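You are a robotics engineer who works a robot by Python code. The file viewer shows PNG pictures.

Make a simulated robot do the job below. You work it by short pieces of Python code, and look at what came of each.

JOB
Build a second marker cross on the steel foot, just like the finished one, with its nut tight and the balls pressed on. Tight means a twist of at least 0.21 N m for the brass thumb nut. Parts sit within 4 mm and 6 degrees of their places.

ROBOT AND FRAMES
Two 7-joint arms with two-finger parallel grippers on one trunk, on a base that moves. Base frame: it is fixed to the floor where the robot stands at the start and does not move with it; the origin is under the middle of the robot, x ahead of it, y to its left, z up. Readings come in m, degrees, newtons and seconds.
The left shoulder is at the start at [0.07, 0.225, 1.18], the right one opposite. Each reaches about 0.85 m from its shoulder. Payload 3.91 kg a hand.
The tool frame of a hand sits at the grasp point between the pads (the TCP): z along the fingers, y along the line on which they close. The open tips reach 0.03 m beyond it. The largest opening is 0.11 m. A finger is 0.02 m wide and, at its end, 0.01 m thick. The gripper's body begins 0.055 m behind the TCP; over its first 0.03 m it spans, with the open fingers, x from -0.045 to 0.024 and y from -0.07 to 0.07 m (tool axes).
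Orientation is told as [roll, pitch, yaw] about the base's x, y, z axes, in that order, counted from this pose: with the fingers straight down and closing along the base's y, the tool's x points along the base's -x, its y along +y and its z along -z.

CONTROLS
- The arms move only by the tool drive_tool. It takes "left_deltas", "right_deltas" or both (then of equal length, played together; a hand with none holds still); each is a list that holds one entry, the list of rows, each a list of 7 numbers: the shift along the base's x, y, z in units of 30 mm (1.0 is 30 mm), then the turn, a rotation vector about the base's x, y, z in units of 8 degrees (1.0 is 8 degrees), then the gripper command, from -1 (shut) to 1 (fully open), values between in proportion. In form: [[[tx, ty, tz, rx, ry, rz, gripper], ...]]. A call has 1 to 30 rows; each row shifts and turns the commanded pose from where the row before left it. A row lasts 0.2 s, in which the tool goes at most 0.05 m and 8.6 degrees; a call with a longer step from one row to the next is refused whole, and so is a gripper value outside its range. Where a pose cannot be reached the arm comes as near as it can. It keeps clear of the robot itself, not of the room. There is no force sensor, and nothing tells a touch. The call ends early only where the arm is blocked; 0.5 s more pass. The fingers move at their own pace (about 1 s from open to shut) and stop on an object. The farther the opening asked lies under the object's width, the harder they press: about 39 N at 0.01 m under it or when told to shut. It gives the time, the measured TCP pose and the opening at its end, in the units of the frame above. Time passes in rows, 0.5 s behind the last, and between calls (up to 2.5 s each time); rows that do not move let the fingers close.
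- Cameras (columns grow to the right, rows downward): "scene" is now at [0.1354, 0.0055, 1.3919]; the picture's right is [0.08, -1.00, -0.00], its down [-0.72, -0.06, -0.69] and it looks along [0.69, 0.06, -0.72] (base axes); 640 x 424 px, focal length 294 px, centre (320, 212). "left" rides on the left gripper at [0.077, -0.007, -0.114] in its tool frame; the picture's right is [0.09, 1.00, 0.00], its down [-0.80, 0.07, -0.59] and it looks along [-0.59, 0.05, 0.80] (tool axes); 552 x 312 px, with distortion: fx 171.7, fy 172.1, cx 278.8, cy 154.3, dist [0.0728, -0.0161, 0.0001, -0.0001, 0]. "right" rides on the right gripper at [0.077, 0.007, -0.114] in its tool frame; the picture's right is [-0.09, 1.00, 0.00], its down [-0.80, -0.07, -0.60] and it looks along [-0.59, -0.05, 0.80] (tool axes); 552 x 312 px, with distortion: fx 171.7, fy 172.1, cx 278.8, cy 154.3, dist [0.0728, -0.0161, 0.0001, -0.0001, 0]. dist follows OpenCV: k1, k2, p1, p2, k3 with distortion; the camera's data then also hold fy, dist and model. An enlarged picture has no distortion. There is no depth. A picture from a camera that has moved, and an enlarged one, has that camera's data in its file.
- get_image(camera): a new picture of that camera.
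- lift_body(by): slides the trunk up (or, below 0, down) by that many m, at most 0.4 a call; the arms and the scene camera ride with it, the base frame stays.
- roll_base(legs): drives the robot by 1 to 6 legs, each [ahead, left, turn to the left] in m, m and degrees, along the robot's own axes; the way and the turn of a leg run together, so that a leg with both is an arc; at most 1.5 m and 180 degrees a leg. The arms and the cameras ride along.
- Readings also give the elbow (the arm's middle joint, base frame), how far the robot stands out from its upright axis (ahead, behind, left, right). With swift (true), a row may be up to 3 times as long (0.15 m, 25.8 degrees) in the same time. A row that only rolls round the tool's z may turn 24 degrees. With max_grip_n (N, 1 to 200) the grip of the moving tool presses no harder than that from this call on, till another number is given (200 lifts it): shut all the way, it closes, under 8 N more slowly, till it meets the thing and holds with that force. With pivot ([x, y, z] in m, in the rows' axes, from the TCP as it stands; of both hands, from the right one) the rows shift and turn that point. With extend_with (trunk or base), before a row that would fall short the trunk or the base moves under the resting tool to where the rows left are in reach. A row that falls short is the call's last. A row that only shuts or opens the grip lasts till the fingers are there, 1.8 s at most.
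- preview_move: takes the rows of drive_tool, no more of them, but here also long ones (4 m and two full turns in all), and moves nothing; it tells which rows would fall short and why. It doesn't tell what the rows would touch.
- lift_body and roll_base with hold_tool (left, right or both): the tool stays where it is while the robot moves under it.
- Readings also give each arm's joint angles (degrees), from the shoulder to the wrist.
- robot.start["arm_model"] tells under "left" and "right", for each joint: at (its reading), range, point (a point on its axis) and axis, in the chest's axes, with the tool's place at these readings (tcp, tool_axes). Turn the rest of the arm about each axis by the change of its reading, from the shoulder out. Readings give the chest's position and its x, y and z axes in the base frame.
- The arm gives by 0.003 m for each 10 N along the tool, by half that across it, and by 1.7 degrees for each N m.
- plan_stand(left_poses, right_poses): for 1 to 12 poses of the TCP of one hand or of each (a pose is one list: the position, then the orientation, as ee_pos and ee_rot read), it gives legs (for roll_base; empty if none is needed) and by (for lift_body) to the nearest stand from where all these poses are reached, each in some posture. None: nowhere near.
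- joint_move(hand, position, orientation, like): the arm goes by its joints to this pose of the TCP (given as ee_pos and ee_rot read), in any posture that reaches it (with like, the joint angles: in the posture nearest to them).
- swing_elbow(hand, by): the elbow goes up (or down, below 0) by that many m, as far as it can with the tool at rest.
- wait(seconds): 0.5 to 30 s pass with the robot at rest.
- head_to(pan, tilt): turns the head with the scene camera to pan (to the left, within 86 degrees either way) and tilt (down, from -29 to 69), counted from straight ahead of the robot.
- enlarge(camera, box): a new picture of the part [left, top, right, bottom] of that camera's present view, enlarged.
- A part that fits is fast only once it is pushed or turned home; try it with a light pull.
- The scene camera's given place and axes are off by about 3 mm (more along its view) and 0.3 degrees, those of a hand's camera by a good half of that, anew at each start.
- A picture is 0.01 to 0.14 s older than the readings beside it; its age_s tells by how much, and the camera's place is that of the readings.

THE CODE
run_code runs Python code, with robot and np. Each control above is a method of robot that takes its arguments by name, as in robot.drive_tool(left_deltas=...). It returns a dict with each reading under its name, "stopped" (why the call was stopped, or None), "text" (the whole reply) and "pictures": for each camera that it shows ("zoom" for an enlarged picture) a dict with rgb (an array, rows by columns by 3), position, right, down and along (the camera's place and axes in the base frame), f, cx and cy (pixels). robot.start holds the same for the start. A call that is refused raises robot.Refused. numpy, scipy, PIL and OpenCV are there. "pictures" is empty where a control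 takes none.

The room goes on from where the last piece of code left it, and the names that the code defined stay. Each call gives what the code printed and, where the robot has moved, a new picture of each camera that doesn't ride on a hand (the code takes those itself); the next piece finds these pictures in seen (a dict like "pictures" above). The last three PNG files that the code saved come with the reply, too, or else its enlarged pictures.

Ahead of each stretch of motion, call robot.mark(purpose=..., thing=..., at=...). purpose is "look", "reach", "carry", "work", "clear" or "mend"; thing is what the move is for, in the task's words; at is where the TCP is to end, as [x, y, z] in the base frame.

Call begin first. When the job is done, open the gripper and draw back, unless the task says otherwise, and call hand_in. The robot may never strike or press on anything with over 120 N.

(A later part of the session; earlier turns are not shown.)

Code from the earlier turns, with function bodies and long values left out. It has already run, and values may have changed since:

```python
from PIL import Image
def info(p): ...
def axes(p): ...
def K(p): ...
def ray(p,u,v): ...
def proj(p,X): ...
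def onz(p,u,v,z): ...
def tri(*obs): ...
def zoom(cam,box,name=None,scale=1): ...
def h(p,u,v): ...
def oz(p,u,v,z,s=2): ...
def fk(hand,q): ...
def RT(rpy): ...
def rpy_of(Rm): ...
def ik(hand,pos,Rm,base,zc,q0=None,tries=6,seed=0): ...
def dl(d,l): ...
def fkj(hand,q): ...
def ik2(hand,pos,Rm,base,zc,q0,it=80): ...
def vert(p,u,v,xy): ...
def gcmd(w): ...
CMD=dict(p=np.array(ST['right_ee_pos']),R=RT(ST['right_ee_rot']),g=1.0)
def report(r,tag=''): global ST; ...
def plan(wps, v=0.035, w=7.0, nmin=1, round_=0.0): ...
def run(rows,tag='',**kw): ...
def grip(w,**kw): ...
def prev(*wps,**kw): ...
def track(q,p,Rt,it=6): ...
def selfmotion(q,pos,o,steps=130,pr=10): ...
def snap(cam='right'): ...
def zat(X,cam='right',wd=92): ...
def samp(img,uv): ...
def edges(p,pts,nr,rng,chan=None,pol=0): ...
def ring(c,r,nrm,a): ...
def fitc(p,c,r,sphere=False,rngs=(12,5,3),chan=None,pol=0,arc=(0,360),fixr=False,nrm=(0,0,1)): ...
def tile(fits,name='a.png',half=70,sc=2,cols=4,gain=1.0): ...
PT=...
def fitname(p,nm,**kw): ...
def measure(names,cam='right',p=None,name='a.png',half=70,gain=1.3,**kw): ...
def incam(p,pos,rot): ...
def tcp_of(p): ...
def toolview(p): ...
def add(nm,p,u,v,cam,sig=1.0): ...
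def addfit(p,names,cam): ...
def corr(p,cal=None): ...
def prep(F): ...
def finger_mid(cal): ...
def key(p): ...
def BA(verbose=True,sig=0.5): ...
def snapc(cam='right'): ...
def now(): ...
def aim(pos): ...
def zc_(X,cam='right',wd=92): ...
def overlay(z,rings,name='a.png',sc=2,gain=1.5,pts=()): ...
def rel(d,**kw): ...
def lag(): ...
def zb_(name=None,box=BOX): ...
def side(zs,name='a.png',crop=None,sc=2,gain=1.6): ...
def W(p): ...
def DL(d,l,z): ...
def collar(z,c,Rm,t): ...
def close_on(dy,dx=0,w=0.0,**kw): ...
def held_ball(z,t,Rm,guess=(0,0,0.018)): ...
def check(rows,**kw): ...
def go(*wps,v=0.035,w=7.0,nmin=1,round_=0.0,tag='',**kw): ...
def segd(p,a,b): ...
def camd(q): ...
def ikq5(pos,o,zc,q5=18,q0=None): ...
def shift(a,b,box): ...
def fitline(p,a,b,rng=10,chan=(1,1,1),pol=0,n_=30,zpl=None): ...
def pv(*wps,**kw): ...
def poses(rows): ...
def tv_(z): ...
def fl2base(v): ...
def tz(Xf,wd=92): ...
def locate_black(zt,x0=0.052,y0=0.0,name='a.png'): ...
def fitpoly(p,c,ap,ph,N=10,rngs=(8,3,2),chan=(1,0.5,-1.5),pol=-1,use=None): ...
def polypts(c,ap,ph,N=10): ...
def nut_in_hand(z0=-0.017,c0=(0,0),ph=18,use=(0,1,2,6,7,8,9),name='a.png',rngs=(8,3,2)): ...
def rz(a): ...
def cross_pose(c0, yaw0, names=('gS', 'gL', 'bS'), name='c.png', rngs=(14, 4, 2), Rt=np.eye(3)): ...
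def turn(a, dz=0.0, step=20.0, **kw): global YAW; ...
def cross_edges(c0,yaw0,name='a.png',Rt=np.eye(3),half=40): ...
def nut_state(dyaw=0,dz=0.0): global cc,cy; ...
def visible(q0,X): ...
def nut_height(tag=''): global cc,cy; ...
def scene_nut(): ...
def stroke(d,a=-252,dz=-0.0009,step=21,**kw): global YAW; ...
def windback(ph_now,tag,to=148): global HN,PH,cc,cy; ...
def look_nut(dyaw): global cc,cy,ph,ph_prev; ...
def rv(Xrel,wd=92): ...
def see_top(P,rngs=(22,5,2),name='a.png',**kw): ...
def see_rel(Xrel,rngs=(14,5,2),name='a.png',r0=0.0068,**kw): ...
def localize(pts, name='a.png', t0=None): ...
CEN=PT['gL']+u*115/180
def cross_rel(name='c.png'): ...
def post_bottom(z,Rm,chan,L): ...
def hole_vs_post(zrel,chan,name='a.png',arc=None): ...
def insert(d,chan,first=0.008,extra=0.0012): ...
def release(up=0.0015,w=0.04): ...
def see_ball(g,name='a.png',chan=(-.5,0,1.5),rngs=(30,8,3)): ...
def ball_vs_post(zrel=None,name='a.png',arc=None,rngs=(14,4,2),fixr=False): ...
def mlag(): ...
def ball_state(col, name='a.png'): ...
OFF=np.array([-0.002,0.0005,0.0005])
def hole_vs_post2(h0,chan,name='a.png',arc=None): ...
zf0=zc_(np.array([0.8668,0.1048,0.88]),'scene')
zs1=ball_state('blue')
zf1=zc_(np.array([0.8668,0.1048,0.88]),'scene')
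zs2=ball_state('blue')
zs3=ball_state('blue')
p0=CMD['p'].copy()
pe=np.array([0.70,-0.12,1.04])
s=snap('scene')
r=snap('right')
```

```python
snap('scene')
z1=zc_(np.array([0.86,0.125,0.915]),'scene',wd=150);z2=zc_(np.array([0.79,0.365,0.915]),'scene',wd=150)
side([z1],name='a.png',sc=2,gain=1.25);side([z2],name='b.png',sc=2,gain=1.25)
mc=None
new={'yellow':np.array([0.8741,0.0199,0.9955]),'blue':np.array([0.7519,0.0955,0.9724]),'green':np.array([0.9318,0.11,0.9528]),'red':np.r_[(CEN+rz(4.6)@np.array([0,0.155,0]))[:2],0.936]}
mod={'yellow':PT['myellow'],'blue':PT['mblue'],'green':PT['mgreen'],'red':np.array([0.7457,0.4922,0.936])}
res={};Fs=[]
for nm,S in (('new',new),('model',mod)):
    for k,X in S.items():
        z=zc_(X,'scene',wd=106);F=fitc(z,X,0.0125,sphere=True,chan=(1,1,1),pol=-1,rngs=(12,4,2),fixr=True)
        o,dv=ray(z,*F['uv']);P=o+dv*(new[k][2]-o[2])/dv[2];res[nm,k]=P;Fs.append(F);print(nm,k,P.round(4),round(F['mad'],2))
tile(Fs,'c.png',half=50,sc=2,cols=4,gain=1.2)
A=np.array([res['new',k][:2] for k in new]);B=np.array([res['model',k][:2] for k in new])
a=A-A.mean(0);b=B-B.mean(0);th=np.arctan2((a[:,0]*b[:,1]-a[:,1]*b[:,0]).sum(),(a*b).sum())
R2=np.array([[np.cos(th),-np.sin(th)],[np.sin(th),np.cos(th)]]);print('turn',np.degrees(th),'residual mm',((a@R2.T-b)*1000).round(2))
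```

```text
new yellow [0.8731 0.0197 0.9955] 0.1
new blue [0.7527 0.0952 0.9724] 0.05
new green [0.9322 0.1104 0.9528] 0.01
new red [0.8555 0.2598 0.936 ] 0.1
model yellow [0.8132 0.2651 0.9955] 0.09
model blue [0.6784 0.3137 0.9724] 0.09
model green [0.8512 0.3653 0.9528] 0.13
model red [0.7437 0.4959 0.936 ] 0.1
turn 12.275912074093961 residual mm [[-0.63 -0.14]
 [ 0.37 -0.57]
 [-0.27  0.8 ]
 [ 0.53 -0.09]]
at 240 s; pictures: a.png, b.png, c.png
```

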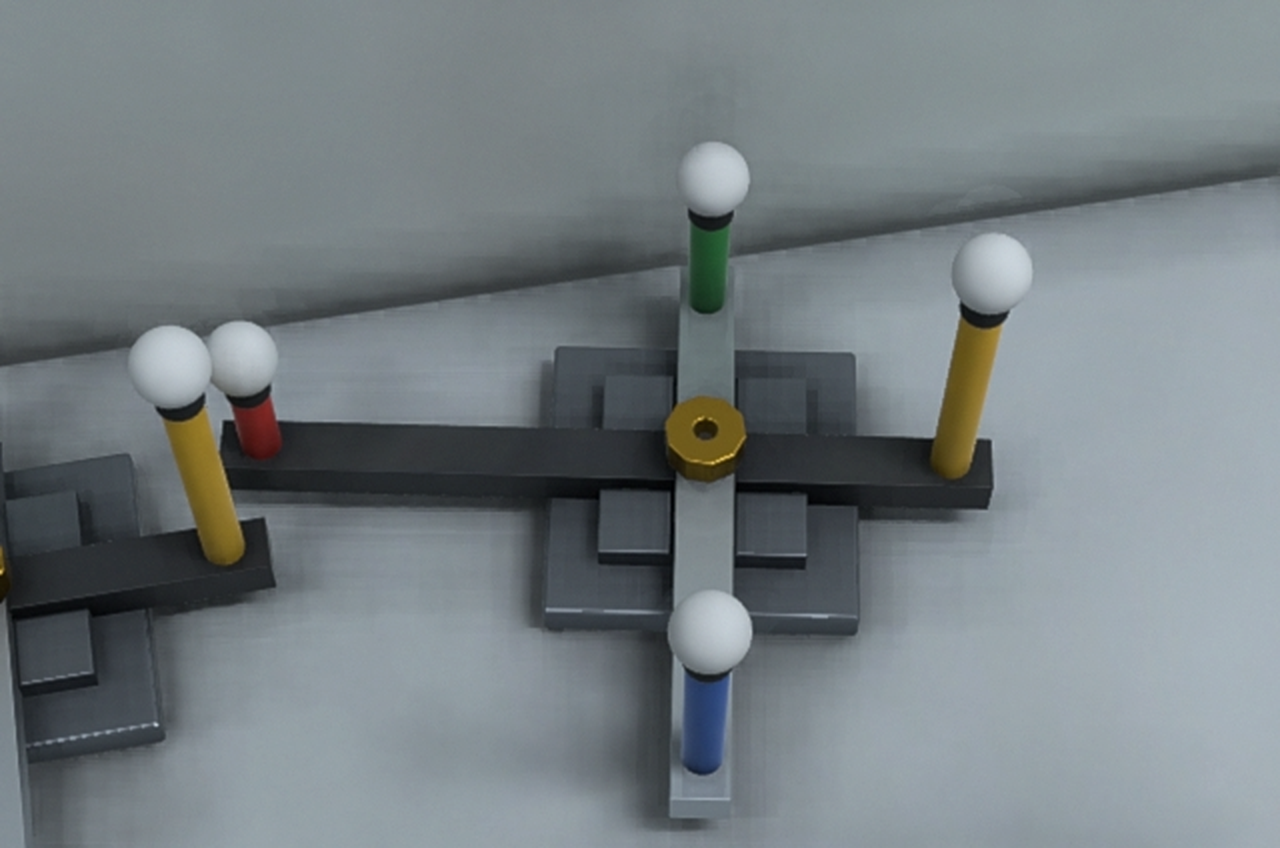

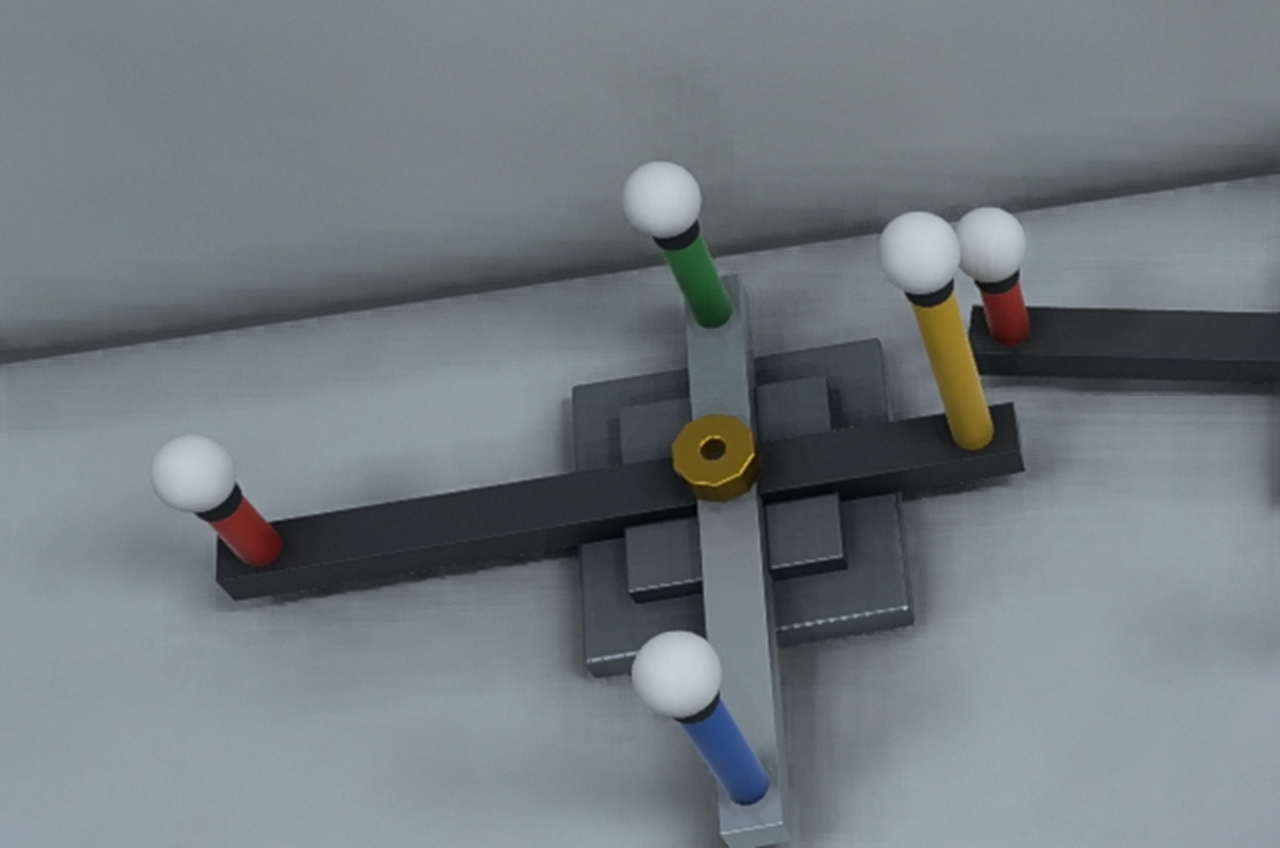

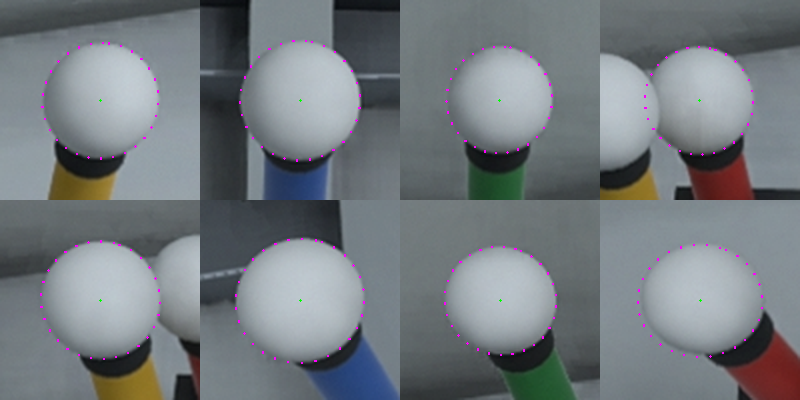

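Request:
hand_in()

```text
Handed in.
```

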